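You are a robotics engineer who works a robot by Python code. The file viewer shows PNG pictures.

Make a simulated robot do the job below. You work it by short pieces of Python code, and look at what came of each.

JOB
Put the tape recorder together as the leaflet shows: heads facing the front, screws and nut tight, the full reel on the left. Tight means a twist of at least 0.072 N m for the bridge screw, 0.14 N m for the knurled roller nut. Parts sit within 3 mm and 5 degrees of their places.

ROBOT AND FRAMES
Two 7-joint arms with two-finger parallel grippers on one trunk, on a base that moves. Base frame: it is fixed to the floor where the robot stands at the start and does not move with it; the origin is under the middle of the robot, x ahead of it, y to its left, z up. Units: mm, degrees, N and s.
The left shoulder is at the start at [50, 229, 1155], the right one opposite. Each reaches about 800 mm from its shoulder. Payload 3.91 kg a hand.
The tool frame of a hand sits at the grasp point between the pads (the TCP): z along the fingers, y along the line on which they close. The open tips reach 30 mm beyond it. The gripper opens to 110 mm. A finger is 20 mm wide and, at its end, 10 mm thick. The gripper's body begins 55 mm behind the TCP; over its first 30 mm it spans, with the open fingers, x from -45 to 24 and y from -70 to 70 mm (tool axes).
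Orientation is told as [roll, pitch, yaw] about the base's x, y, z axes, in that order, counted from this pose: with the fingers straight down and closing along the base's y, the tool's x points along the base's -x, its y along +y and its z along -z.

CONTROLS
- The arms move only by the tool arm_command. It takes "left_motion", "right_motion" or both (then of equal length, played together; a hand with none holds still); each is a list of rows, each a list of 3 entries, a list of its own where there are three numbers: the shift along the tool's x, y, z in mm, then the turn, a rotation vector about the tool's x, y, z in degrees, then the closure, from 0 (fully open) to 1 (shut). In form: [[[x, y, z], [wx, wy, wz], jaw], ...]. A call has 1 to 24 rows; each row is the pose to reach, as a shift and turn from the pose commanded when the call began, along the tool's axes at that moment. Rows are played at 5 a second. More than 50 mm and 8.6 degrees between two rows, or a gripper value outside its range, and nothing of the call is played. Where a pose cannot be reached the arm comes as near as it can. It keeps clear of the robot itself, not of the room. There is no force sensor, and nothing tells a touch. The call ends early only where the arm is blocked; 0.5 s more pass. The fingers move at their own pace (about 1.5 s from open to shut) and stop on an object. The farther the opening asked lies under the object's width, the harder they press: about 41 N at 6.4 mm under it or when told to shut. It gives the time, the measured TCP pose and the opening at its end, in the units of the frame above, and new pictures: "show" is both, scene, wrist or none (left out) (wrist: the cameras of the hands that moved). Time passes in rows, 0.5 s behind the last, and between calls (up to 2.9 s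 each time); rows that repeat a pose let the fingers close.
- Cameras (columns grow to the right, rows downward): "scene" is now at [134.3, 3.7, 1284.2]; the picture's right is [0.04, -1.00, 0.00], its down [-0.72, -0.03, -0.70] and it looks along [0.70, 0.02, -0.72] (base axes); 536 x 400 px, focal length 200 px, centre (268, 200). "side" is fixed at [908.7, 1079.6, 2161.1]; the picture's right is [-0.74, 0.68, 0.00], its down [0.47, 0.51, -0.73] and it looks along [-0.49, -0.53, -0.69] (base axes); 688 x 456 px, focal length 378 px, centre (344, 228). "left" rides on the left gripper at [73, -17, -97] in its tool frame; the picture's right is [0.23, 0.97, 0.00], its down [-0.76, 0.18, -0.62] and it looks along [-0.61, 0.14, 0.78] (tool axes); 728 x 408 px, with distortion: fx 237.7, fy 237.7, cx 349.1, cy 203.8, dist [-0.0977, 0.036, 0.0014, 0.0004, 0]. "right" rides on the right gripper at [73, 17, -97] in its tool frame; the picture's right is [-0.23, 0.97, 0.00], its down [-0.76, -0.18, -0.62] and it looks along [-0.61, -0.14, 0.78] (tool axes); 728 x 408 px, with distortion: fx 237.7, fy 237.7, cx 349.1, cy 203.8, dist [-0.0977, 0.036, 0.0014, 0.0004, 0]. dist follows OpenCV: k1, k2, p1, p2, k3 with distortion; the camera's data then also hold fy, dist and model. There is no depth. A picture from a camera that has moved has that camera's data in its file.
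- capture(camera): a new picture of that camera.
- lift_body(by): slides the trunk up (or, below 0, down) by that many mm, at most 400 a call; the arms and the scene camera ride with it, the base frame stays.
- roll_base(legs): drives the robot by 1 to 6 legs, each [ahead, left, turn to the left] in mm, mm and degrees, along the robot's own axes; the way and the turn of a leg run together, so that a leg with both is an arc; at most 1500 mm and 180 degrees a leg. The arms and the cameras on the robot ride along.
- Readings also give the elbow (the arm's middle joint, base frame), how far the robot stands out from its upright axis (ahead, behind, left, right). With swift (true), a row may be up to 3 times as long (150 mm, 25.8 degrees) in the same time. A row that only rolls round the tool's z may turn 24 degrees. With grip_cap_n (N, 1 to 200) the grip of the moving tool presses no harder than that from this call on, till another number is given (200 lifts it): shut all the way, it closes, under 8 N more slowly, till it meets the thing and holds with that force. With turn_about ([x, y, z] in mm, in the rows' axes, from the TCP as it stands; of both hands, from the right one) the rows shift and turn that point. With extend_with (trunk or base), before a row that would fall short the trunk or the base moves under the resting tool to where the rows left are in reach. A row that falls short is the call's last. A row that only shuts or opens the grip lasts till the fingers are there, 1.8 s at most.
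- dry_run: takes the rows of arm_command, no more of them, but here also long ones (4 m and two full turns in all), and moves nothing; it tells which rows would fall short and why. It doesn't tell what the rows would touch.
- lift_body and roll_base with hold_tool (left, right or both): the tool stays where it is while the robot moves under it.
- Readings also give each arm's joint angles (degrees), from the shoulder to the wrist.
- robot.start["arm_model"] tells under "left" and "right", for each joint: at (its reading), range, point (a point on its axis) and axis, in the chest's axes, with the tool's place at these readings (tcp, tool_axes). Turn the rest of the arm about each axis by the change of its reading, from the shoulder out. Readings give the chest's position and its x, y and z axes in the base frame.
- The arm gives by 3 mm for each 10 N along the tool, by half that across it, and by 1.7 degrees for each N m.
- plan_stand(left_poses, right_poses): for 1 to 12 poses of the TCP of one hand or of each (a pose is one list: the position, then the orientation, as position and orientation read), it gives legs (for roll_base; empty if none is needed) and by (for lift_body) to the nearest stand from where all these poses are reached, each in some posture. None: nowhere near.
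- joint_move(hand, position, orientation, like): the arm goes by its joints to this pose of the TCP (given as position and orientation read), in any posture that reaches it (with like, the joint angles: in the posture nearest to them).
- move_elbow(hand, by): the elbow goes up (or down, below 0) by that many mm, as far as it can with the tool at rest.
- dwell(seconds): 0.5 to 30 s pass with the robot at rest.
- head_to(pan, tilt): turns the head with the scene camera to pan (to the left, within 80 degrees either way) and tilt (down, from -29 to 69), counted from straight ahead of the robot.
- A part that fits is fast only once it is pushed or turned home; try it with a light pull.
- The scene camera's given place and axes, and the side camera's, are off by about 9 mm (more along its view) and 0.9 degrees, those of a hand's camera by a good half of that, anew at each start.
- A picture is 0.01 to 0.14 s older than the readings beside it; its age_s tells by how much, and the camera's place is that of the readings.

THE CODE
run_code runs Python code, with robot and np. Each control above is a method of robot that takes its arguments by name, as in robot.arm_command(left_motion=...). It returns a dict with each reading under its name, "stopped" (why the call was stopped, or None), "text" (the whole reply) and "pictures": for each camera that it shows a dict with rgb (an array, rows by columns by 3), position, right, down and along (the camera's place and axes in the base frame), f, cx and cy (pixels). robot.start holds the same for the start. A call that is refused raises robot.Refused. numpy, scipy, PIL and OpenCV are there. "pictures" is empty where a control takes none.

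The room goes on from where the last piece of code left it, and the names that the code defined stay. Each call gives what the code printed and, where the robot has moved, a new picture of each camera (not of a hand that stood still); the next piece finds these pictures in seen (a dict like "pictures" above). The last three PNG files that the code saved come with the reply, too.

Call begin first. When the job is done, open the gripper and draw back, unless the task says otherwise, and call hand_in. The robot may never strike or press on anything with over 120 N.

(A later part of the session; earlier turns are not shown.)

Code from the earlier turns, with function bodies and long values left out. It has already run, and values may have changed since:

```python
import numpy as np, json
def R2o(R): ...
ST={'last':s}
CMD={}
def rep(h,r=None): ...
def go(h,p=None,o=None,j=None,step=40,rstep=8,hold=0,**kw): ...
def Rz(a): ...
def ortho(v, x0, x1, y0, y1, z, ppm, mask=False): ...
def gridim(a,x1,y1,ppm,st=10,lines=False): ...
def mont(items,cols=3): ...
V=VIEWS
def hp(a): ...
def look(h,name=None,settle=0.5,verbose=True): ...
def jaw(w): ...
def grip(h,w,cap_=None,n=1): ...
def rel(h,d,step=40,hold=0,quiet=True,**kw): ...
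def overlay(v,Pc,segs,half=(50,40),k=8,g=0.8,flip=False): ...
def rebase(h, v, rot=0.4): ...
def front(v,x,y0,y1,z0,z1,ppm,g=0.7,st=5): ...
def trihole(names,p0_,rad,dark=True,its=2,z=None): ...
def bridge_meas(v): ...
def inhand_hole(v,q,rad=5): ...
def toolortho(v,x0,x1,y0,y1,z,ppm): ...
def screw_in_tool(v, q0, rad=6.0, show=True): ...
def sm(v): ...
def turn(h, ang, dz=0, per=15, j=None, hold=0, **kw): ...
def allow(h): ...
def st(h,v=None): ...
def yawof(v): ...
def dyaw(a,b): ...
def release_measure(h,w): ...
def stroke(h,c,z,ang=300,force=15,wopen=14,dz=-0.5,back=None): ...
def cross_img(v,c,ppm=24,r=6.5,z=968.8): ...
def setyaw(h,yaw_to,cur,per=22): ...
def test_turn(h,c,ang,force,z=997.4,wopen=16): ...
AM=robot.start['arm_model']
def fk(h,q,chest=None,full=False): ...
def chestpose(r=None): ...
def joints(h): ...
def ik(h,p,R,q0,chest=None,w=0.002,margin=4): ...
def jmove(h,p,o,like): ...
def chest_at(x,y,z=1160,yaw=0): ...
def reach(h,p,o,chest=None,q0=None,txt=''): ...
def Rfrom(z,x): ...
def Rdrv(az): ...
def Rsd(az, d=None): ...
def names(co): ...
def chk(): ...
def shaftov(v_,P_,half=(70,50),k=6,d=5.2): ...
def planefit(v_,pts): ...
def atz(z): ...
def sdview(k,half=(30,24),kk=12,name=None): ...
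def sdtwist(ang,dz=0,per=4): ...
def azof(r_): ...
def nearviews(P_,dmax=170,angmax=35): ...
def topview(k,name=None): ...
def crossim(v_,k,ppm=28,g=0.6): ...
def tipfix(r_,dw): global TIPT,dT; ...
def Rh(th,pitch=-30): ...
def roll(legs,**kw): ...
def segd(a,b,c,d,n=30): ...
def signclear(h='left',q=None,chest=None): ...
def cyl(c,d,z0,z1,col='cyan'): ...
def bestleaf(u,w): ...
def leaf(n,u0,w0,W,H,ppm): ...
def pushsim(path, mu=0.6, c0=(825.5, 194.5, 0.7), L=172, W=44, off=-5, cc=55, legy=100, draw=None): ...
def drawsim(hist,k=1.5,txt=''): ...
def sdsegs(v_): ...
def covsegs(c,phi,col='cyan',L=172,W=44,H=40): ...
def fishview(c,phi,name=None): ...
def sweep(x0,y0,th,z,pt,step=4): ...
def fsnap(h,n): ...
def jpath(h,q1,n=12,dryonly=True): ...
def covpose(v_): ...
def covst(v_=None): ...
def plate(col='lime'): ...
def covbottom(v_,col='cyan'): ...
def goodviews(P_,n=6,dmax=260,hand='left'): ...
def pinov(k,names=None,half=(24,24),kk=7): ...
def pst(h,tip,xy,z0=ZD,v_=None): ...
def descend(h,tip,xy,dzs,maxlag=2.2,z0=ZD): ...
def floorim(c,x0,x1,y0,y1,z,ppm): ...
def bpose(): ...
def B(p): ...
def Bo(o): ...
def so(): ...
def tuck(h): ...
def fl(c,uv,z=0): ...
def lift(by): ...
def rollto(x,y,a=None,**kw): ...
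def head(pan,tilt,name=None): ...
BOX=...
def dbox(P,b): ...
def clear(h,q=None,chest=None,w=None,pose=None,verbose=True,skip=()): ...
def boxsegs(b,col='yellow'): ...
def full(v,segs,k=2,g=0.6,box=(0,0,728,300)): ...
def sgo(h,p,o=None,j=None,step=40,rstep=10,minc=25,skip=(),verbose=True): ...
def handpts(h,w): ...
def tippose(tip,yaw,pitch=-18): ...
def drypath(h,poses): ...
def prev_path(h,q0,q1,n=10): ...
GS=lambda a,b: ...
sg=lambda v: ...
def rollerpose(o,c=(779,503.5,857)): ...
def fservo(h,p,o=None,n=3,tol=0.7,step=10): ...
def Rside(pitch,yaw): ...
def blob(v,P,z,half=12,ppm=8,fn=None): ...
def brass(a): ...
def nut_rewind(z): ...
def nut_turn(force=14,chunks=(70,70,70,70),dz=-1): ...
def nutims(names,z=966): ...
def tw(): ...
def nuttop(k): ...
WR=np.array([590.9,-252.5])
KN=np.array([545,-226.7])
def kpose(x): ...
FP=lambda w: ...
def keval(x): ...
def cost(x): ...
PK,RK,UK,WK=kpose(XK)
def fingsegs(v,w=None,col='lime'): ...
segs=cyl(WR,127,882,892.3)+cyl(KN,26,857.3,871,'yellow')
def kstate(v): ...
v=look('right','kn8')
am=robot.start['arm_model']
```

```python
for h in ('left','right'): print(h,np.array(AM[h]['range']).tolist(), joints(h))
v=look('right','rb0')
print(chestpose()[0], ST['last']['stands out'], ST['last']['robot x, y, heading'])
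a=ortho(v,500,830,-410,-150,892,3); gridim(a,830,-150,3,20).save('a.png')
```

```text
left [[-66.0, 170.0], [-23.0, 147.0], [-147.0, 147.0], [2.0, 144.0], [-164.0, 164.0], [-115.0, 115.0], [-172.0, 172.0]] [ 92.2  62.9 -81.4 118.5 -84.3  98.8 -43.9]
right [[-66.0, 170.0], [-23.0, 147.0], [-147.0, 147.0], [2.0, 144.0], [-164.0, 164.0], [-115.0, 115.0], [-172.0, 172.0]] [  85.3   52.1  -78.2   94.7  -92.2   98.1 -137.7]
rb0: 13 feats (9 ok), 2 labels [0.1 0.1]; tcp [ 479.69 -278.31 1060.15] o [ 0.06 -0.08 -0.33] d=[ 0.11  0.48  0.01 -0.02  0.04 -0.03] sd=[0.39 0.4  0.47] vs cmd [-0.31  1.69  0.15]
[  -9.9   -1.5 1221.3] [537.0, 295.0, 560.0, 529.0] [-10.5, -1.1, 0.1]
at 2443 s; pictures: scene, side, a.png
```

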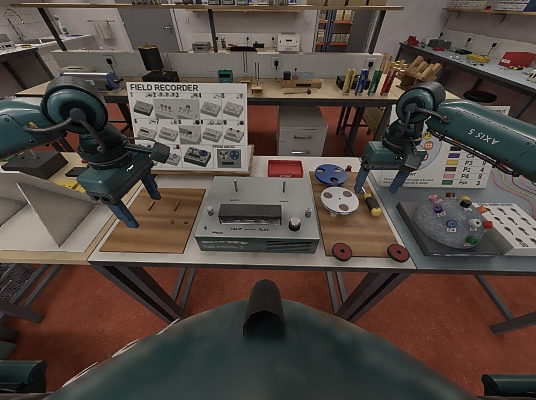

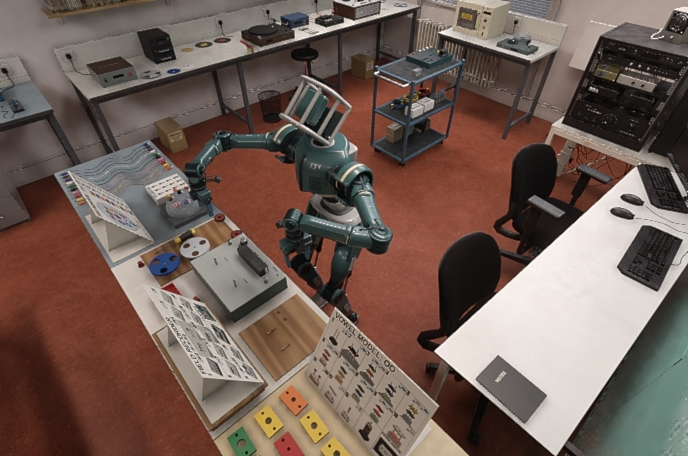

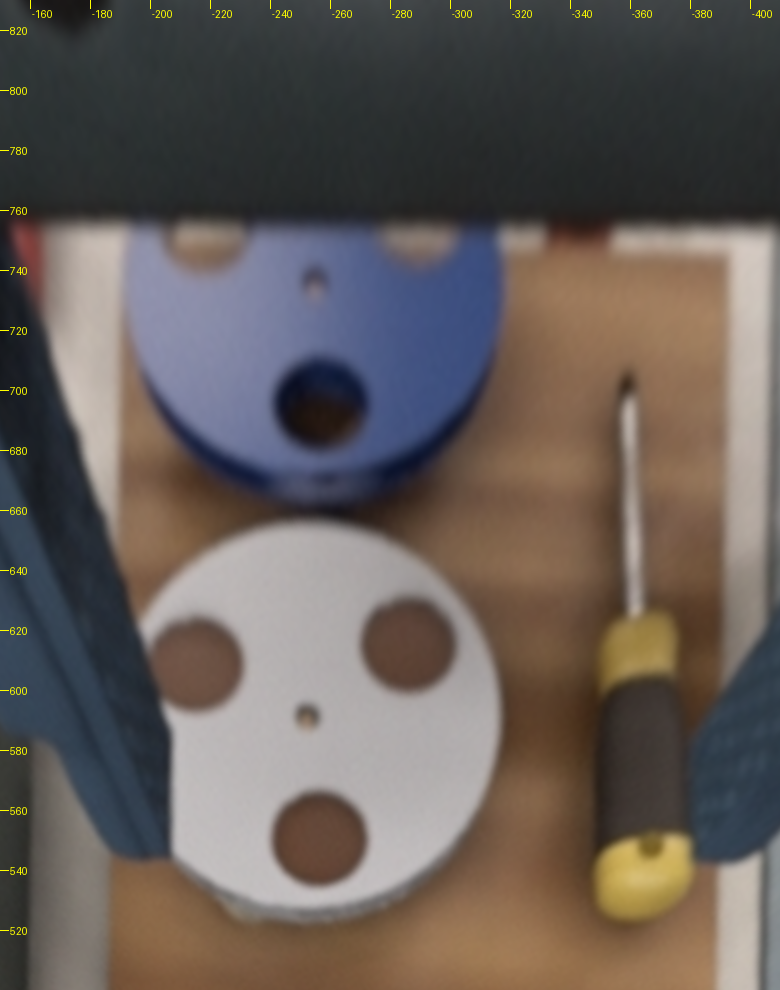

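```python
KN2=np.array([552,-230.5])
def swpose(az,th,tipxy,zpad=868.5,camright=True,w=112):
    d=Rz(az)@np.array([np.sin(np.radians(th)),0,-np.cos(np.radians(th))])
    x=Rz(az)@np.array([0,-1.,0])*(1 if camright else -1); y=np.cross(d,x); R=np.c_[x,y,d]
    up=y*np.sign(y[2])
    return np.array([*tipxy,zpad])-31*d+up*w/2,R
def allik(h,p,R,chest=None,n=40,seed=0):
    rs=np.random.RandomState(seed); lo,hi=np.array(AM[h]['range']).T; out=[]
    for i in range(n):
        q0=np.r_[rs.uniform(30,110),rs.uniform(20,70),rs.uniform(-110,-30),rs.uniform(60,120),rs.uniform(-150,150),rs.uniform(-80,80),rs.uniform(-150,150)]
        q,e=ik(h,p,R,q0,chest,w=0.005)
        if e<1: out.append((min((q-lo).min(),(hi-q).min()),q))
    out.sort(key=lambda a:-a[0]); return out
p,R=swpose(15,77,(562.8,-251)); print(p,R2o(R),R)
for ch in (None,chest_at(-130,0,1221)):
    o_=allik('right',p,R,ch,24)
    for m,q in o_[:8]: print(round(m),np.round(q),np.round(fk('right',q,ch,True)[2][3]))
    print()
```

```text
[ 545.79 -255.56  930.04] [-77.   0. 105.] [[ 0.26 -0.22  0.94]
 [-0.97 -0.06  0.25]
 [ 0.   -0.97 -0.22]]
42 [  64.   59. -104.  102.  -45.  -38.   36.] [ 196. -486. 1139.]
42 [  63.   59. -104.  102.  -45.  -38.   36.] [ 195. -487. 1138.]
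42 [ 48.  60. -84. 102. -44. -32.  26.] [ 171. -488. 1107.]
42 [ 42.  59. -76. 102. -42. -30.  21.] [ 161. -486. 1093.]
42 [ 31.  57. -62. 102. -38. -26.  11.] [ 144. -481. 1069.]
42 [ 25.  55. -53. 102. -34. -24.   3.] [ 132. -474. 1052.]
42 [ 21.  53. -47. 102. -30. -22.  -4.] [ 124. -468. 1039.]
42 [ 14.  47. -35. 102. -17. -19. -24.] [ 108. -450. 1012.]

66 [ 54.  43. -79.  72. -46. -16.  30.] [ 117. -427. 1085.]
63 [ 43.  40. -59.  72. -28. -11.  -2.] [  98. -415. 1048.]
63 [ 43.  40. -59.  72. -27. -11.  -2.] [  98. -415. 1047.]
62 [ 42.  39. -56.  72. -22. -10. -10.] [  95. -412. 1041.]
62 [ 41.  39. -54.  72. -19. -10. -13.] [  94. -411. 1039.]
59 [ 37.  36. -45.  72.   3.  -9. -42.] [  86. -399. 1021.]
59 [ 36.  36. -45.  72.   4.  -9. -44.] [  86. -399. 1020.]
59 [ 36.  36. -44.  72.   5.  -9. -45.] [  85. -398. 1020.]
at 2443 s; pictures: none, as the robot has not moved
```

```python
go('right',[480,-280,1160],[0,0,0],j=0.0,quiet=True)
PS,RS=swpose(15,77,(562.8,-251))
q,e=ik('right',PS+[-40,-10,220],RS,[55,60,-90,102,-44,-35,30],w=0.01); print(q,e)
jmove('right',PS+[-40,-10,220],RS,q)
clear('right')
drypath('right',[(PS+[-60,-16,80],RS),(PS+[-60,-16,10],RS),(PS,RS),(PS+[-20,40,0],RS)])
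```

```text
[ 81.97  78.95 -87.36 128.78  13.49 -35.95 -12.89] 0.009588576098137035
[]
right t=2447.6 p=[ 505.5 -265.6 1149.3] o=[-76.9  -0.2 104.9] open=109.9 err=[-0.29 -0.04 -0.74] rerr=[ 0.17  0.15 -0.1 ] stop=None
[ 72.4  78.4 -78.4 128.8  13.  -36.6 -14.2] [123.5, -531.1, 1207.9]
  clear [(177, 'fing', 'guideR'), (182, 'body', 'guideR'), (186, 'fing', 'deck'), (190, 'fing', 'wreel'), (190, 'body', 'deck'), (194, 'cam', 'eeghead')] elbow [ 119. -530. 1208.]
every row is in reach
at 2448 s; pictures: scene, right, side
```

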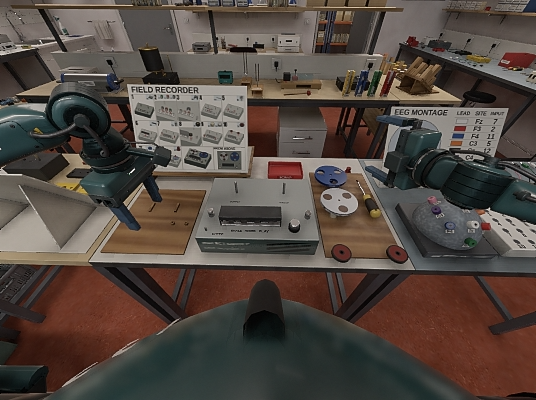

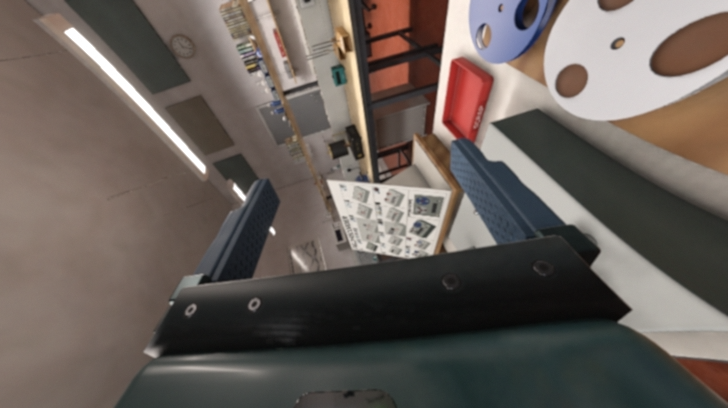

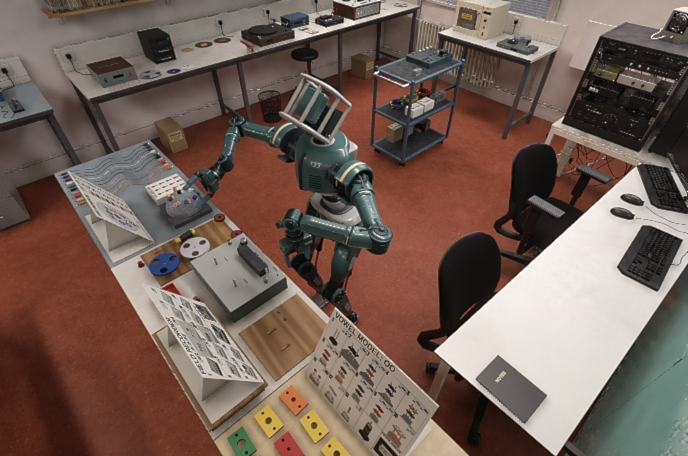

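```python
BOX['boardR']=([390,-405,850],[797,-175,857.3])
US=Rz(15)@[1,0,0]; NS=Rz(15)@[0,1,0]
P0=PS-US*50-NS*4
sgo('right',P0+[0,0,60],RS,minc=12,step=40)
sgo('right',P0+[0,0,15],RS,minc=6,step=15)
v=look('right','sw0')
def lowf(v,col='lime'):
    p,R=v['T']; sg=-np.sign(R[2,1]); w=v['open']+2
    return [([p+R@np.array([x,sg*w/2,z]) for x,z in ((10,-20),(10,31),(-10,31),(-10,-20))],col),([p+R@np.array([10,sg*(w/2+y),z]) for y,z in ((0,31),(8,31),(10.5,20),(10.5,0),(14.5,0),(14.5,-20))],col)]
segs=cyl(WR,130,882,892.3)+cyl(KN2,26,857.3,871,'yellow')+cyl(WR,31,857.3,882,'red')
overlay(v,[540,-250,872],segs+lowf(v),half=(70,70),k=6,g=0.6).save('a.png')
```

```text
right t=2451.2 p=[ 500.7 -271.5  988. ] o=[-76.9  -0.1 105. ] open=109.9 err=[ 2.17  0.86 -2.04] rerr=[0.07 0.12 0.  ] stop=None
   [ 44.1  71.2 -77.4 116.8 -35.3 -33.5  17.7]  clear [(30, 'fing', 'wreel'), (62, 'body', 'platL'), (64, 'fing', 'boardR'), (71, 'fing', 'ours'), (72, 'fing', 'platL'), (76, 'body', 'platR')] elbow [ 126. -518. 1147.]
  clear [(18, 'fing', 'wreel'), (48, 'body', 'platL'), (50, 'fing', 'boardR'), (58, 'fing', 'ours'), (60, 'fing', 'platL'), (63, 'body', 'boardR')] elbow [ 129. -515. 1143.]
right t=2451.9 p=[ 499.3 -271.4  975. ] o=[-76.9  -0.1 104.9] open=109.9 err=[ 0.77  0.96 -0.04] rerr=[ 0.07  0.12 -0.1 ] stop=None
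Traceback (most recent call last):
  File "code316", line 5, in <module>
    sgo('right',P0+[0,0,15],RS,minc=6,step=15)
    ~~~^^^^^^^^^^^^^^^^^^^^^^^^^^^^^^^^^^^^^^^
  File "code216", line 7, in sgo
    clear(h,skip=skip); rep(h); raise RuntimeError(f'too near {c_}')
                                ^^^^^^^^^^^^^^^^^^^^^^^^^^^^^^^^^^^^
RuntimeError: too near (17.850743076880665, 'fing', 'wreel')
at 2452 s; pictures: scene, right, side
```

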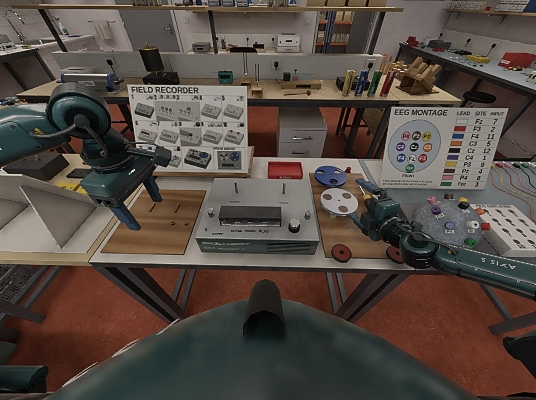

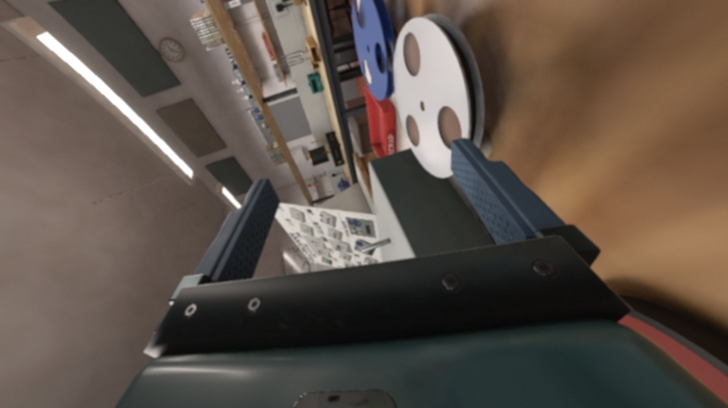

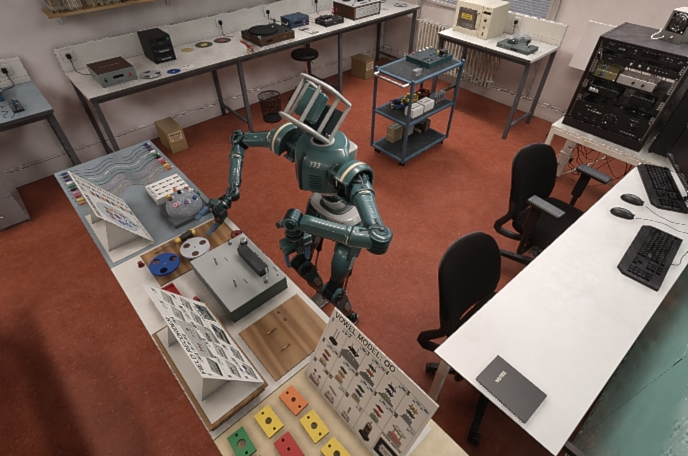

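```python
P0=PS-US*55-NS*4
sgo('right',P0+[0,0,12],RS,minc=4,step=11,skip=(('fing','wreel'),))
v=look('right','sw0')
def lowf(v,col='lime'):
    p,R=v['T']; sg=-np.sign(R[2,1]); w=v['open']+2
    return [([p+R@np.array([x,sg*w/2,z]) for x,z in ((10,-20),(10,31),(-10,31),(-10,-20))],col),([p+R@np.array([10,sg*(w/2+y),z]) for y,z in ((0,31),(8,31),(10.5,20),(10.5,0),(14.5,0),(14.5,-20))],col)]
segs=cyl(WR,130,882,892.3)+cyl(KN2,26,857.3,871,'yellow')+cyl(WR,31,857.3,882,'red')
overlay(v,[540,-250,872],segs+lowf(v),half=(75,80),k=6,g=0.6).rotate(-90,expand=True).save('a.png')
```

```text
right t=2454.4 p=[ 494.2 -272.2  941.6] o=[-76.9  -0.2 105. ] open=109.9 err=[ 0.5   1.46 -0.44] rerr=[0.17 0.15 0.  ] stop=None
   [ 39.5  67.8 -79.3 111.3 -47.7 -34.8  27.1]  clear [(17, 'body', 'platL'), (18, 'fing', 'boardR'), (25, 'fing', 'ours'), (31, 'body', 'boardR'), (38, 'body', 'ours'), (40, 'body', 'platR')] elbow [ 129. -510. 1128.]
sw0: 3 feats (2 ok), 0 labels []; tcp [ 493.78 -272.52  941.86] o [-76.86  -0.09 104.97] d=[ 0.11 -0.19 -0.03 -0.02  0.03 -0.01] sd=[0.61 0.53 0.47] vs cmd [ 0.08  1.13 -0.18]
at 2455 s; pictures: scene, right, side, a.png
```

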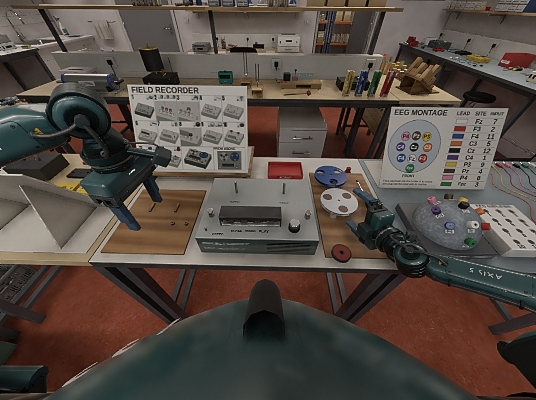

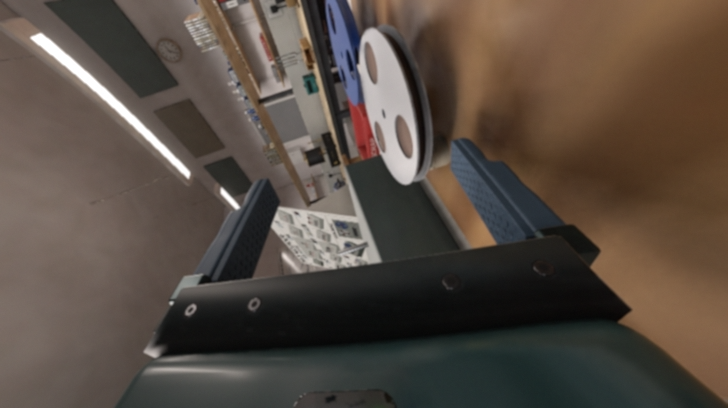

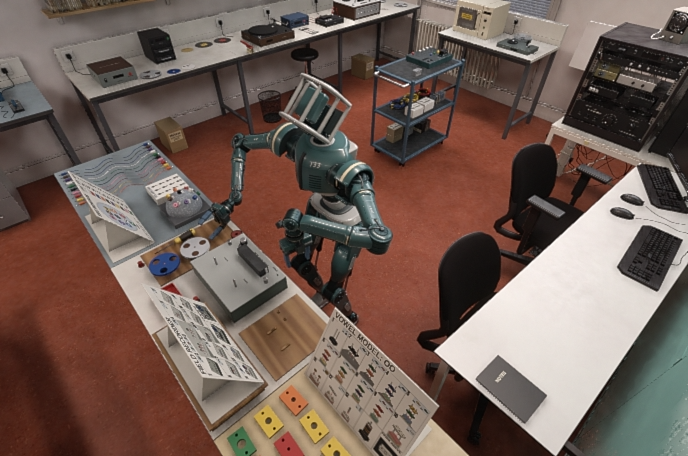

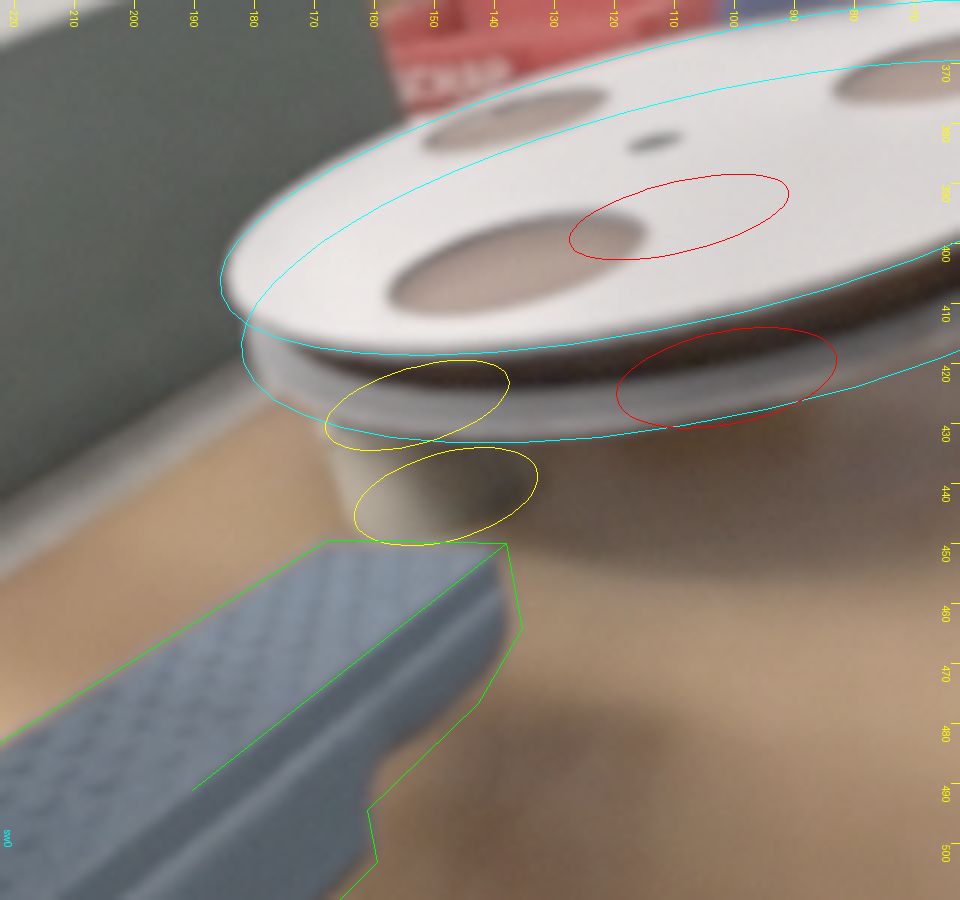

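```python
go('right',P0+[0,-1,1],RS,step=4,quiet=True); v=look('right',verbose=False); print(v['T'][0]-P0); clear('right',pose=v['T'])
a=overlay(v,[540,-250,872],segs+lowf(v),half=(60,80),k=5,g=0.6).rotate(-90,expand=True)
go('right',PS-NS*4-US*25+[0,-1,1],RS,step=6,quiet=True); v=look('right',verbose=False); print(v['T'][0]-(PS-NS*4-US*25))
b=overlay(v,[540,-250,872],segs+lowf(v),half=(60,80),k=5,g=0.6).rotate(-90,expand=True)
mont([a,b],2).save('a.png')
```

```text
[ 0.3  -0.31  1.31]
  clear [(6, 'fing', 'boardR'), (7, 'body', 'platL'), (13, 'fing', 'ours'), (13, 'fing', 'wreel'), (18, 'body', 'boardR'), (26, 'body', 'ours')] elbow [ 129. -508. 1123.]
[-0.6  -1.61  1.42]
at 2458 s; pictures: scene, right, side, a.png
```

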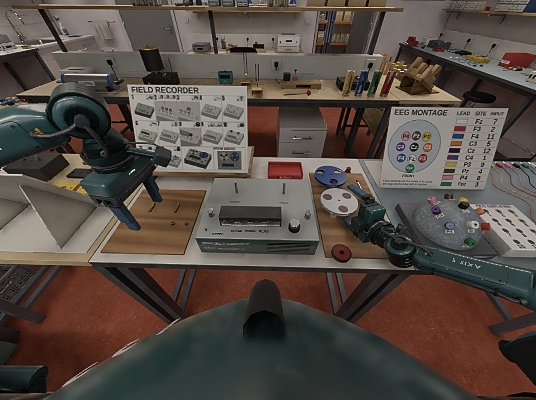

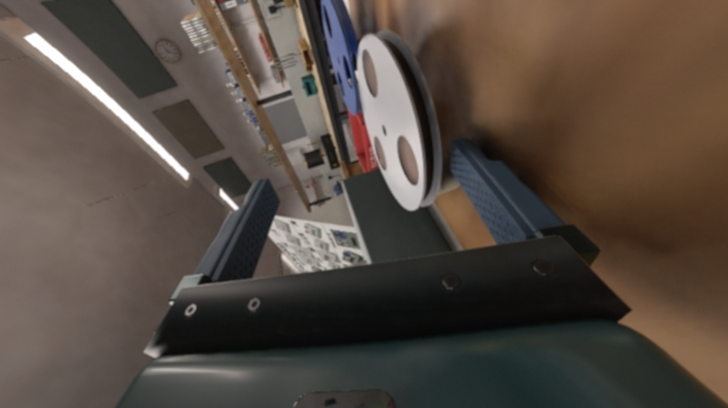

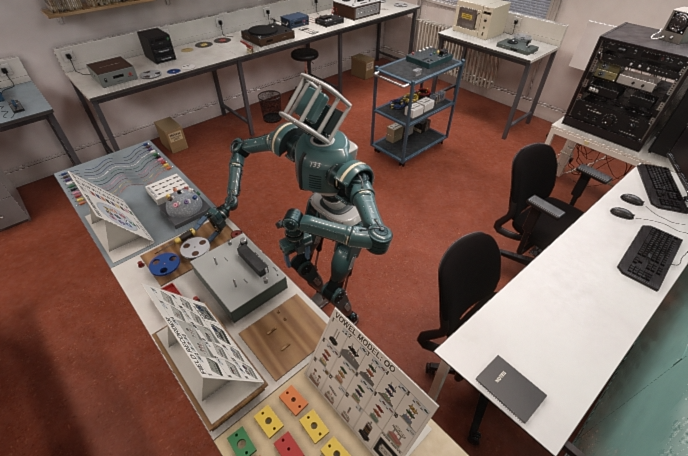

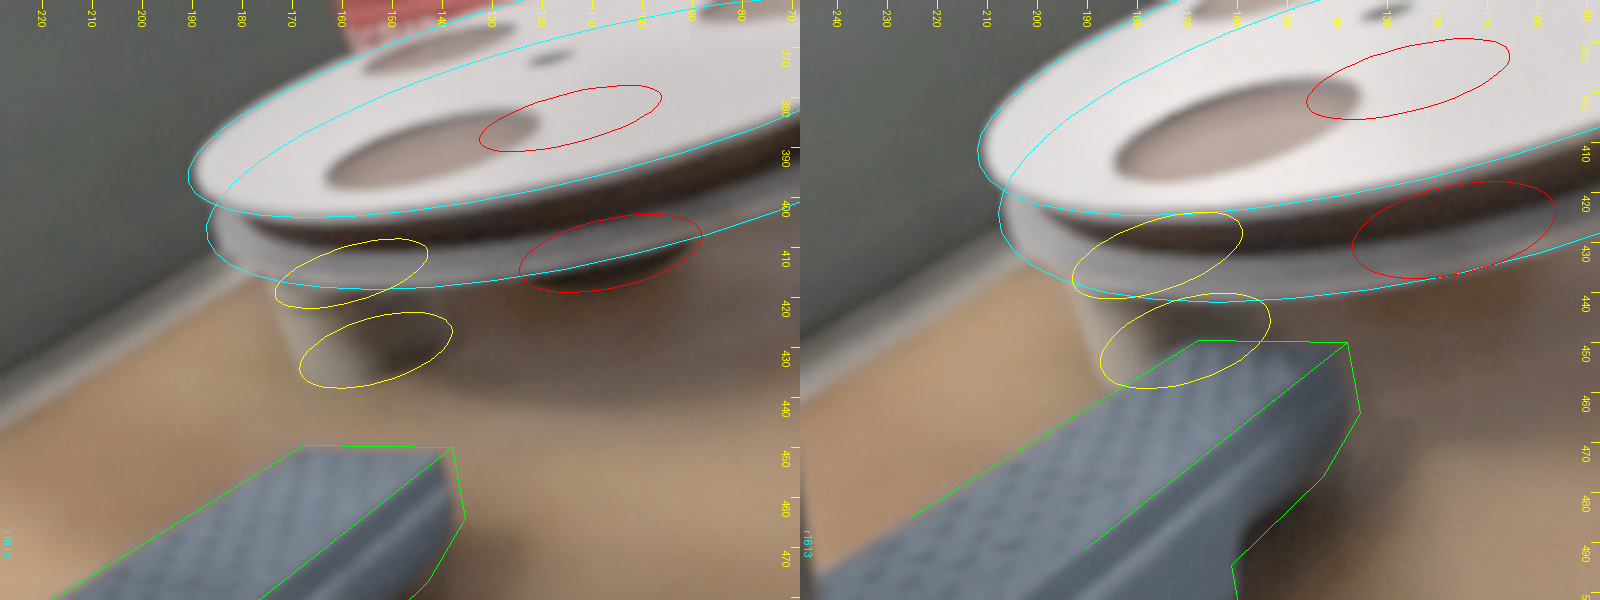

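```python
def swp(az,c,ahead=9,zpad=868.0):
    u=Rz(az)@[1,0,0]; n=Rz(az)@[0,1,0]; tip=np.array([*c,0])+u*ahead-n*10
    return swpose(az,77,tip[:2],zpad)
def swchk(p,R):
    sg=-np.sign(R[2,1]); P=np.array([p+R@[x,sg*(56+y),z] for x in np.linspace(-10,10,5) for z in np.linspace(-55,31,87) for y in (0,8 if z>20 else 10.5 if z>0 else 14.5)])
    rr=np.hypot(*(P[:,:2]-WR).T); a=rr-65; zz=np.maximum(882-P[:,2],P[:,2]-892.3)
    out=sorted((round(float(dbox(p+A@R.T,b).min())),k,n) for k,A in handpts('right',112).items() for n,b in BOX.items() if n in('deck','platL','platR','sdrv','guideR'))[:2]
    return 'reel %.1f stand %.1f board %.1f'%(np.where((a>0)&(zz>0),np.hypot(a,zz),np.maximum(a,zz)).min(),rr.min()-15.5,P[:,2].min()-857.3),out
c0=KN2-NS[:2]*17; c1=c0+16*np.array([np.cos(np.radians(110)),np.sin(np.radians(110))])
SW=[(15,c0),(15,c1)]
for k in range(1,5):
    az=15+k*4.5; c=SW[-1][1]+8.5*np.array([np.cos(np.radians(az+97)),np.sin(np.radians(az+97))]); SW.append((az,c))
for az,c in SW:
    k_=c+13*(Rz(az)@[0,1,0])[:2]; print(az,np.round(c),'knob',np.round(k_),round(np.linalg.norm(k_-WR)),swchk(*swp(az,c)))
p,R=swp(*SW[0]); go('right',p,R,step=6,quiet=True); v=look('right',verbose=False); print(v['T'][0]-p,swchk(*v['T']))
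overlay(v,[540,-250,872],segs+lowf(v),half=(60,80),k=5,g=0.6).rotate(-90,expand=True).save('a.png')
```

```text
15 [ 556. -247.] knob [ 553. -234.] 42 ('reel 4.2 stand 7.4 board 2.9', [(13, 'body', 'platL'), (51, 'body', 'platR')])
15 [ 551. -232.] knob [ 548. -219.] 55 ('reel 4.7 stand 10.9 board 2.9', [(12, 'body', 'platL'), (50, 'cam', 'platR')])
19.5 [ 547. -224.] knob [ 543. -212.] 63 ('reel 4.9 stand 15.7 board 2.9', [(12, 'body', 'platL'), (49, 'fing', 'platL')])
24.0 [ 543. -217.] knob [ 537. -205.] 71 ('reel 5.5 stand 22.5 board 2.9', [(10, 'body', 'platL'), (46, 'cam', 'sdrv')])
28.5 [ 538. -210.] knob [ 532. -199.] 80 ('reel 6.4 stand 30.5 board 2.9', [(9, 'body', 'platL'), (42, 'cam', 'sdrv')])
33.0 [ 532. -204.] knob [ 525. -193.] 89 ('reel 7.8 stand 39.1 board 2.9', [(8, 'body', 'platL'), (38, 'cam', 'sdrv')])
[ 0.34 -0.29 -0.01] ('reel 4.1 stand 7.3 board 2.8', [(13, 'body', 'platL'), (51, 'body', 'platR')])
at 2460 s; pictures: scene, right, side, a.png
```

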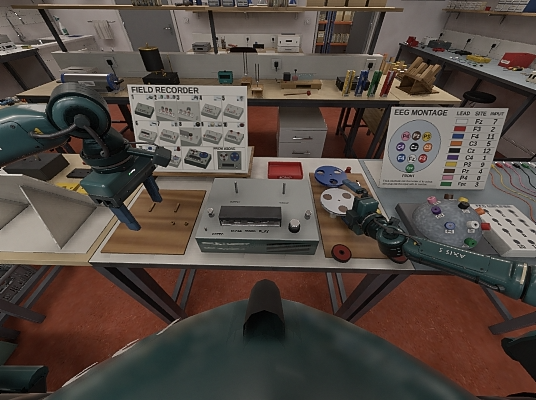

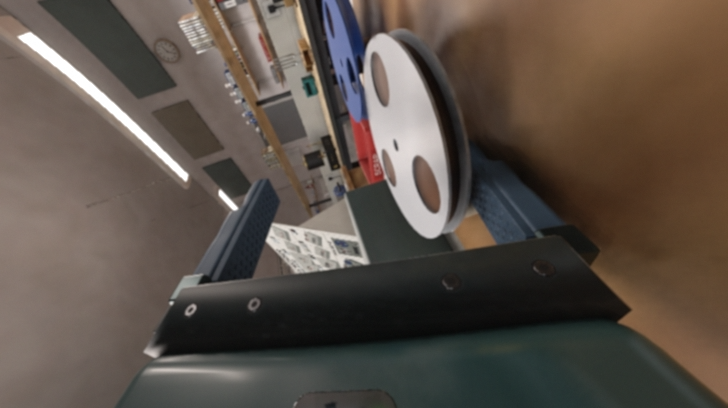

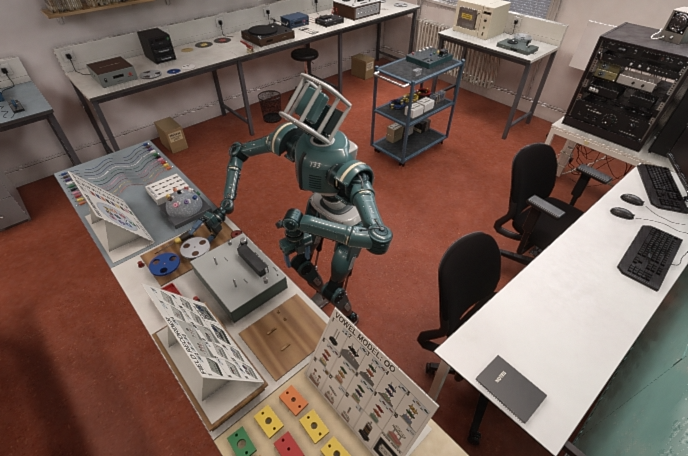

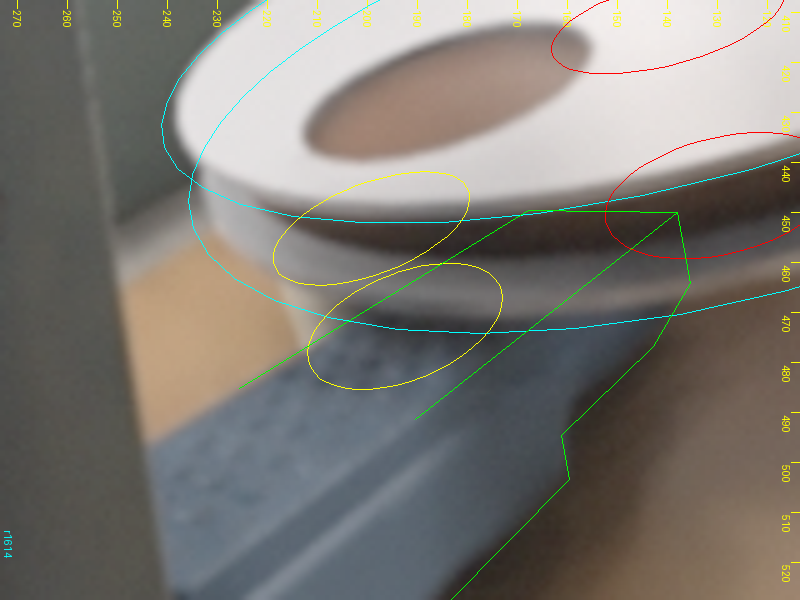

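```python
ims=[]
for i,(az,c) in enumerate(SW[1:]):
    p,R=swp(az,c); go('right',p,R,step=3,rstep=1.5,quiet=True)
    if i in (1,3,4):
        v=look('right',verbose=False); print(np.round(v['T'][0]-p,1),swchk(*v['T']))
        k_=c+13*(Rz(az)@[0,1,0])[:2]
        ims.append(overlay(v,[*k_,872],cyl(WR,130,882,892.3)+cyl(k_,26,857.3,871,'yellow'),half=(60,60),k=4,g=0.6).rotate(-90,expand=True))
mont(ims,3).save('a.png')
```

```text
[0.2 0.4 0.5] ('reel 4.4 stand 15.8 board 3.4', [(13, 'body', 'platL'), (49, 'fing', 'platL')])
[ 0.3  0.2 -0.9] ('reel 7.2 stand 30.4 board 2.0', [(8, 'body', 'platL'), (41, 'cam', 'sdrv')])
[-0.6  1.   0.3] ('reel 7.8 stand 40.0 board 3.2', [(9, 'body', 'platL'), (39, 'cam', 'sdrv')])
at 2467 s; pictures: scene, right, side, a.png
```

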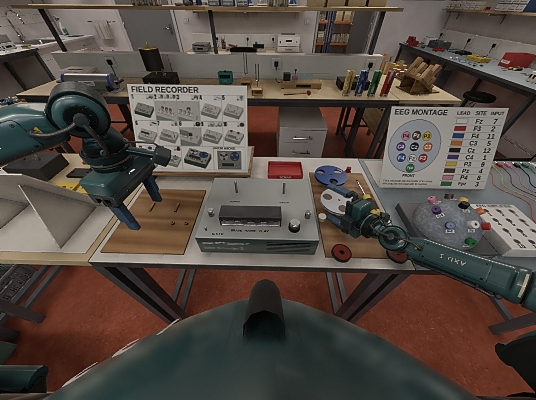

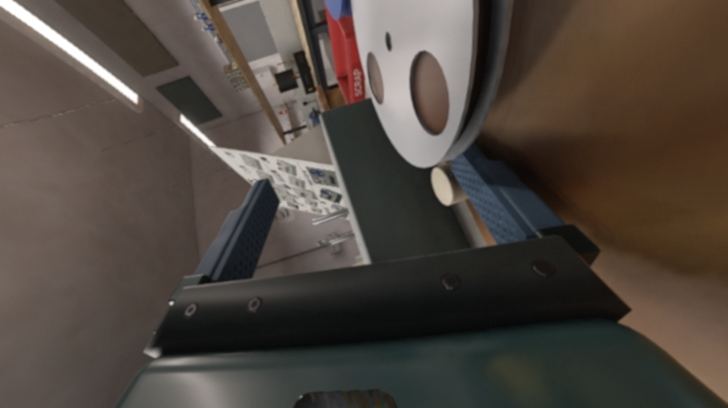

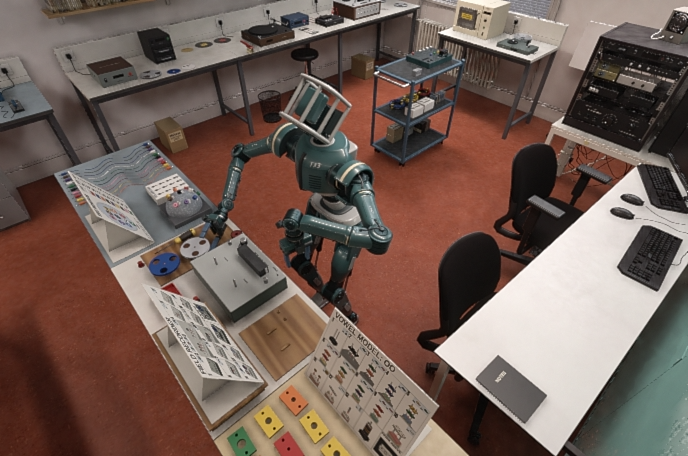

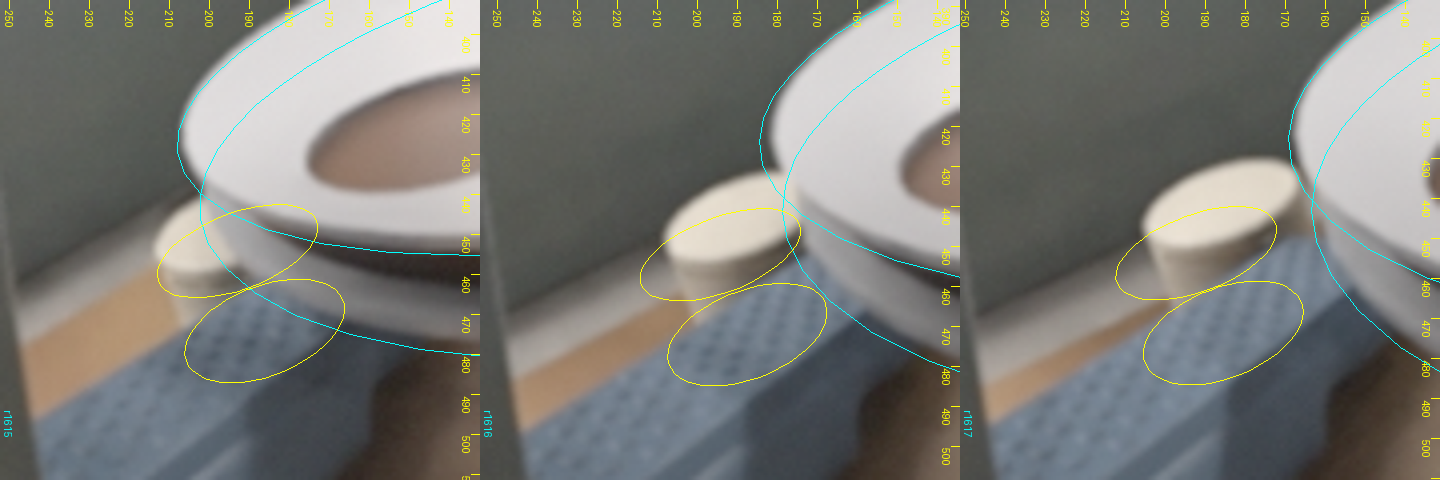

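```python
u=Rz(33)@[1,0,0]; n=Rz(33)@[0,1,0]
rel('right',-n*4,step=4,quiet=True)
rel('right',-u*32+[0,0,3],step=8,quiet=True); v=look('right','sw1'); print(swchk(*v['T']))
rel('right',[0,0,40],step=15,quiet=True)
sgo('right',[480,-270,1150],None,minc=10,step=60)
q,e=ik('right',[480,-250,1130],[0,0,-20],[85,52,-78,95,-92,98,-118],w=0.01); print(q,e)
jmove('right',[480,-250,1130],[0,0,-20],q)
```

```text
no features
('reel 10.2 stand 52.0 board 7.0', [(6, 'body', 'platL'), (30, 'fing', 'platL')])
right t=2474.1 p=[ 478.8 -271.1 1149.8] o=[-77.1  -0.2 123.1] open=109.9 err=[-1.2 -1.1 -0.2] rerr=[0.22 0.03 0.1 ] stop=None
   [ 124.2   86.  -132.8  124.6   40.8   -6.6  -42.8]  clear [(175, 'fing', 'guideR'), (183, 'cam', 'eeghead'), (186, 'body', 'eeghead'), (186, 'fing', 'deck'), (190, 'fing', 'wreel'), (200, 'fing', 'eeghead')] elbow [  78. -539. 1236.]
[  91.82   47.01  -75.81   92.69  -87.96  105.45 -113.83] 0.0004845756795040155
[]
right t=2477.6 p=[ 479.7 -250.2 1130.8] o=[  0.   -0.3 -20. ] open=109.9 err=[-0.3 -0.2  0.8] rerr=[-0.1  -0.28  0.  ] stop=None
[  91.4   47.   -75.1   92.9  -88.4  105.7 -113.7] [265.2, -443.9, 1237.6]
at 2478 s; pictures: scene, right, side
```

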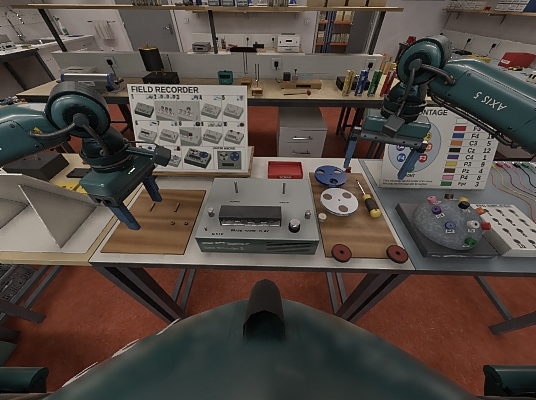

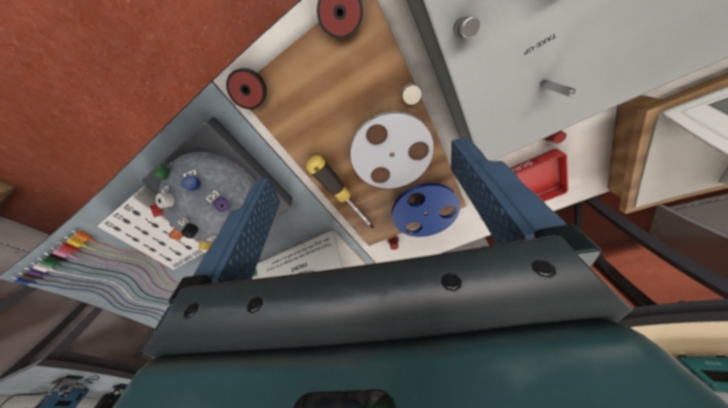

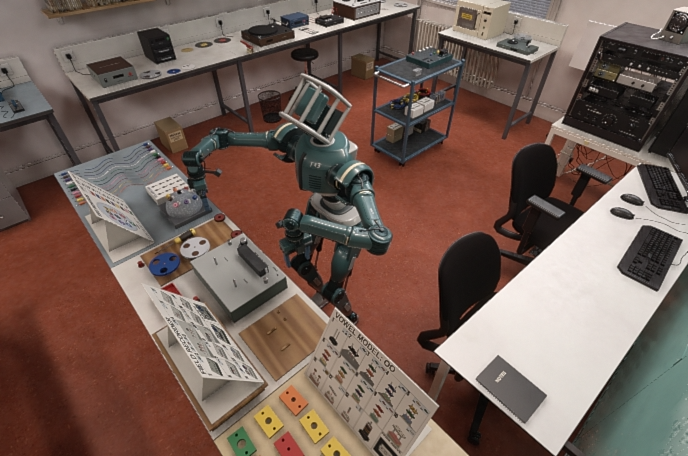

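```python
go('left',[270,430,1100],[0,0,80],quiet=True); rep('left')
go('right',[532,-188,1000],[0,0,-45],j=jaw(40),quiet=True); v=look('right','kp0')
go('right',[532,-188,945],[0,0,-45],quiet=True); v=look('right','kp1')
KN=np.array([532.,-188])
mont([overlay(k,[*KN,868],cyl(KN,26,857.3,871,'yellow'),half=(35,35),k=8,g=0.8,flip=True) for k in ('kp0','kp1')]+[gridim(ortho(V['kp1'],504,560,-216,-160,873.3,10),560,-160,10,5)],3).save('a.png')
```

```text
left t=2479.3 p=[ 268.6  429.4 1101.4] o=[-0.3 -0.1 80.1] open=70.4 err=[-1.4 -0.6  1.4] rerr=[ 0.05 -0.31  0.1 ] stop=None
kp0: 11 feats (8 ok), 0 labels []; tcp [ 532.02 -187.56  998.2 ] o [  0.2   -0.13 -45.05] d=[-0.2   0.7  -0.1   0.03  0.02  0.06] sd=[0.49 0.4  0.49] vs cmd [ 0.02  0.44 -1.8 ]
kp1: 1 feats (1 ok), 0 labels []; tcp [ 531.48 -188.56  944.66] o [  0.07  -0.01 -44.93] d=[ 0.19  0.12 -0.29  0.02 -0.02  0.01] sd=[0.54 0.65 0.58] vs cmd [-0.52 -0.56 -0.34]
at 2483 s; pictures: scene, right, left, side, a.png
```

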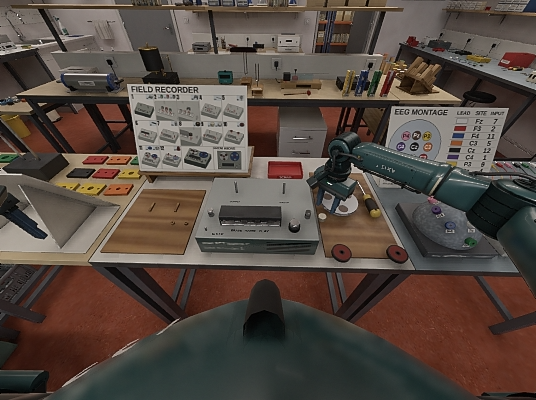

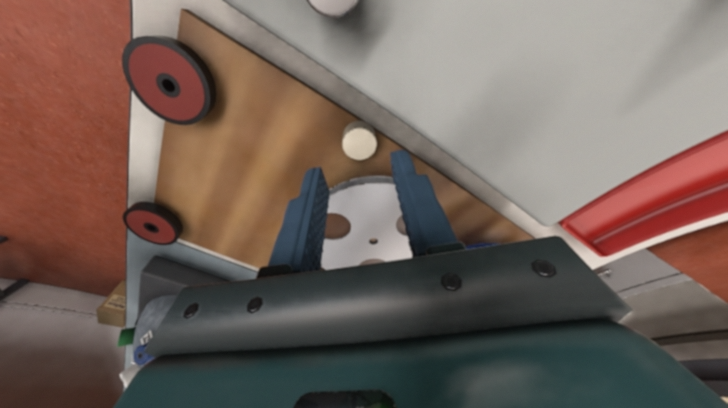

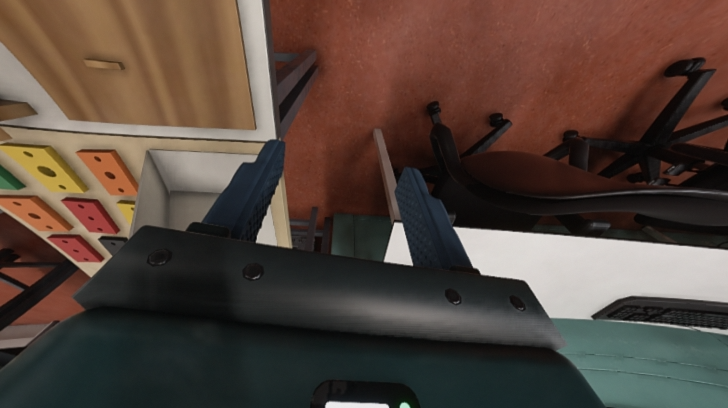

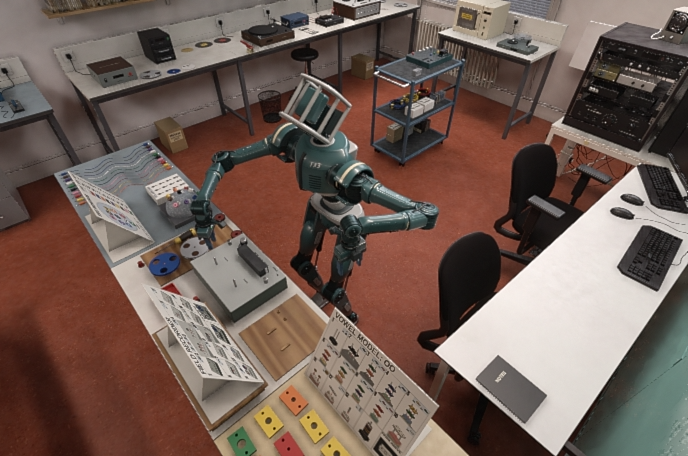

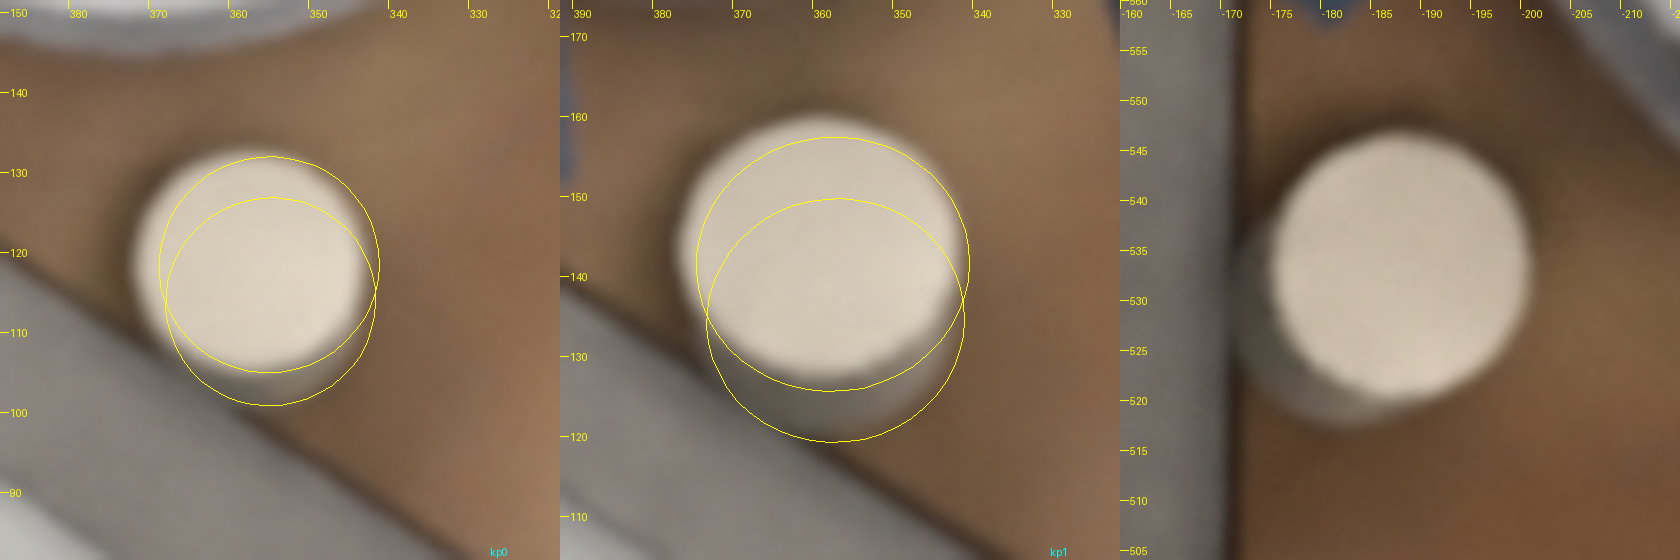

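```python
KN=np.array([533.6,-187.9]); FOFF={}
go('right',[*KN,912],[0,0,-45],j=jaw(38),step=12,quiet=True); clear('right')
v=fservo('right',[*KN,891.5],[0,0,-45],step=6); clear('right')
a=overlay(v,[*KN,868],cyl(KN,26,857.3,871,'yellow')+fingsegs(v),half=(45,40),k=7,g=0.7,flip=True)
grip('right',0,20,4); v=fsnap('right','kp2'); print(v['open'],v['T'][0])
b=toolortho(v,-25,25,-25,25,v['T'][0][2]-873.3,11)
mont([a,b],2).save('a.png')
```

```text
clear [(1, 'fing', 'wreel'), (16, 'fing', 'deck'), (23, 'fing', 'boardR'), (30, 'fing', 'ours'), (33, 'body', 'deck'), (38, 'cam', 'guideR')] elbow [ 302. -377. 1145.]
  err [ 0.42 -0.28 -0.3 ]
  clear [(1, 'fing', 'wreel'), (3, 'fing', 'boardR'), (10, 'fing', 'ours'), (13, 'body', 'deck'), (18, 'fing', 'deck'), (18, 'cam', 'guideR')] elbow [ 301. -373. 1137.]
25.2 [ 534.02 -188.18  891.2 ]
at 2488 s; pictures: scene, right, side, a.png
```

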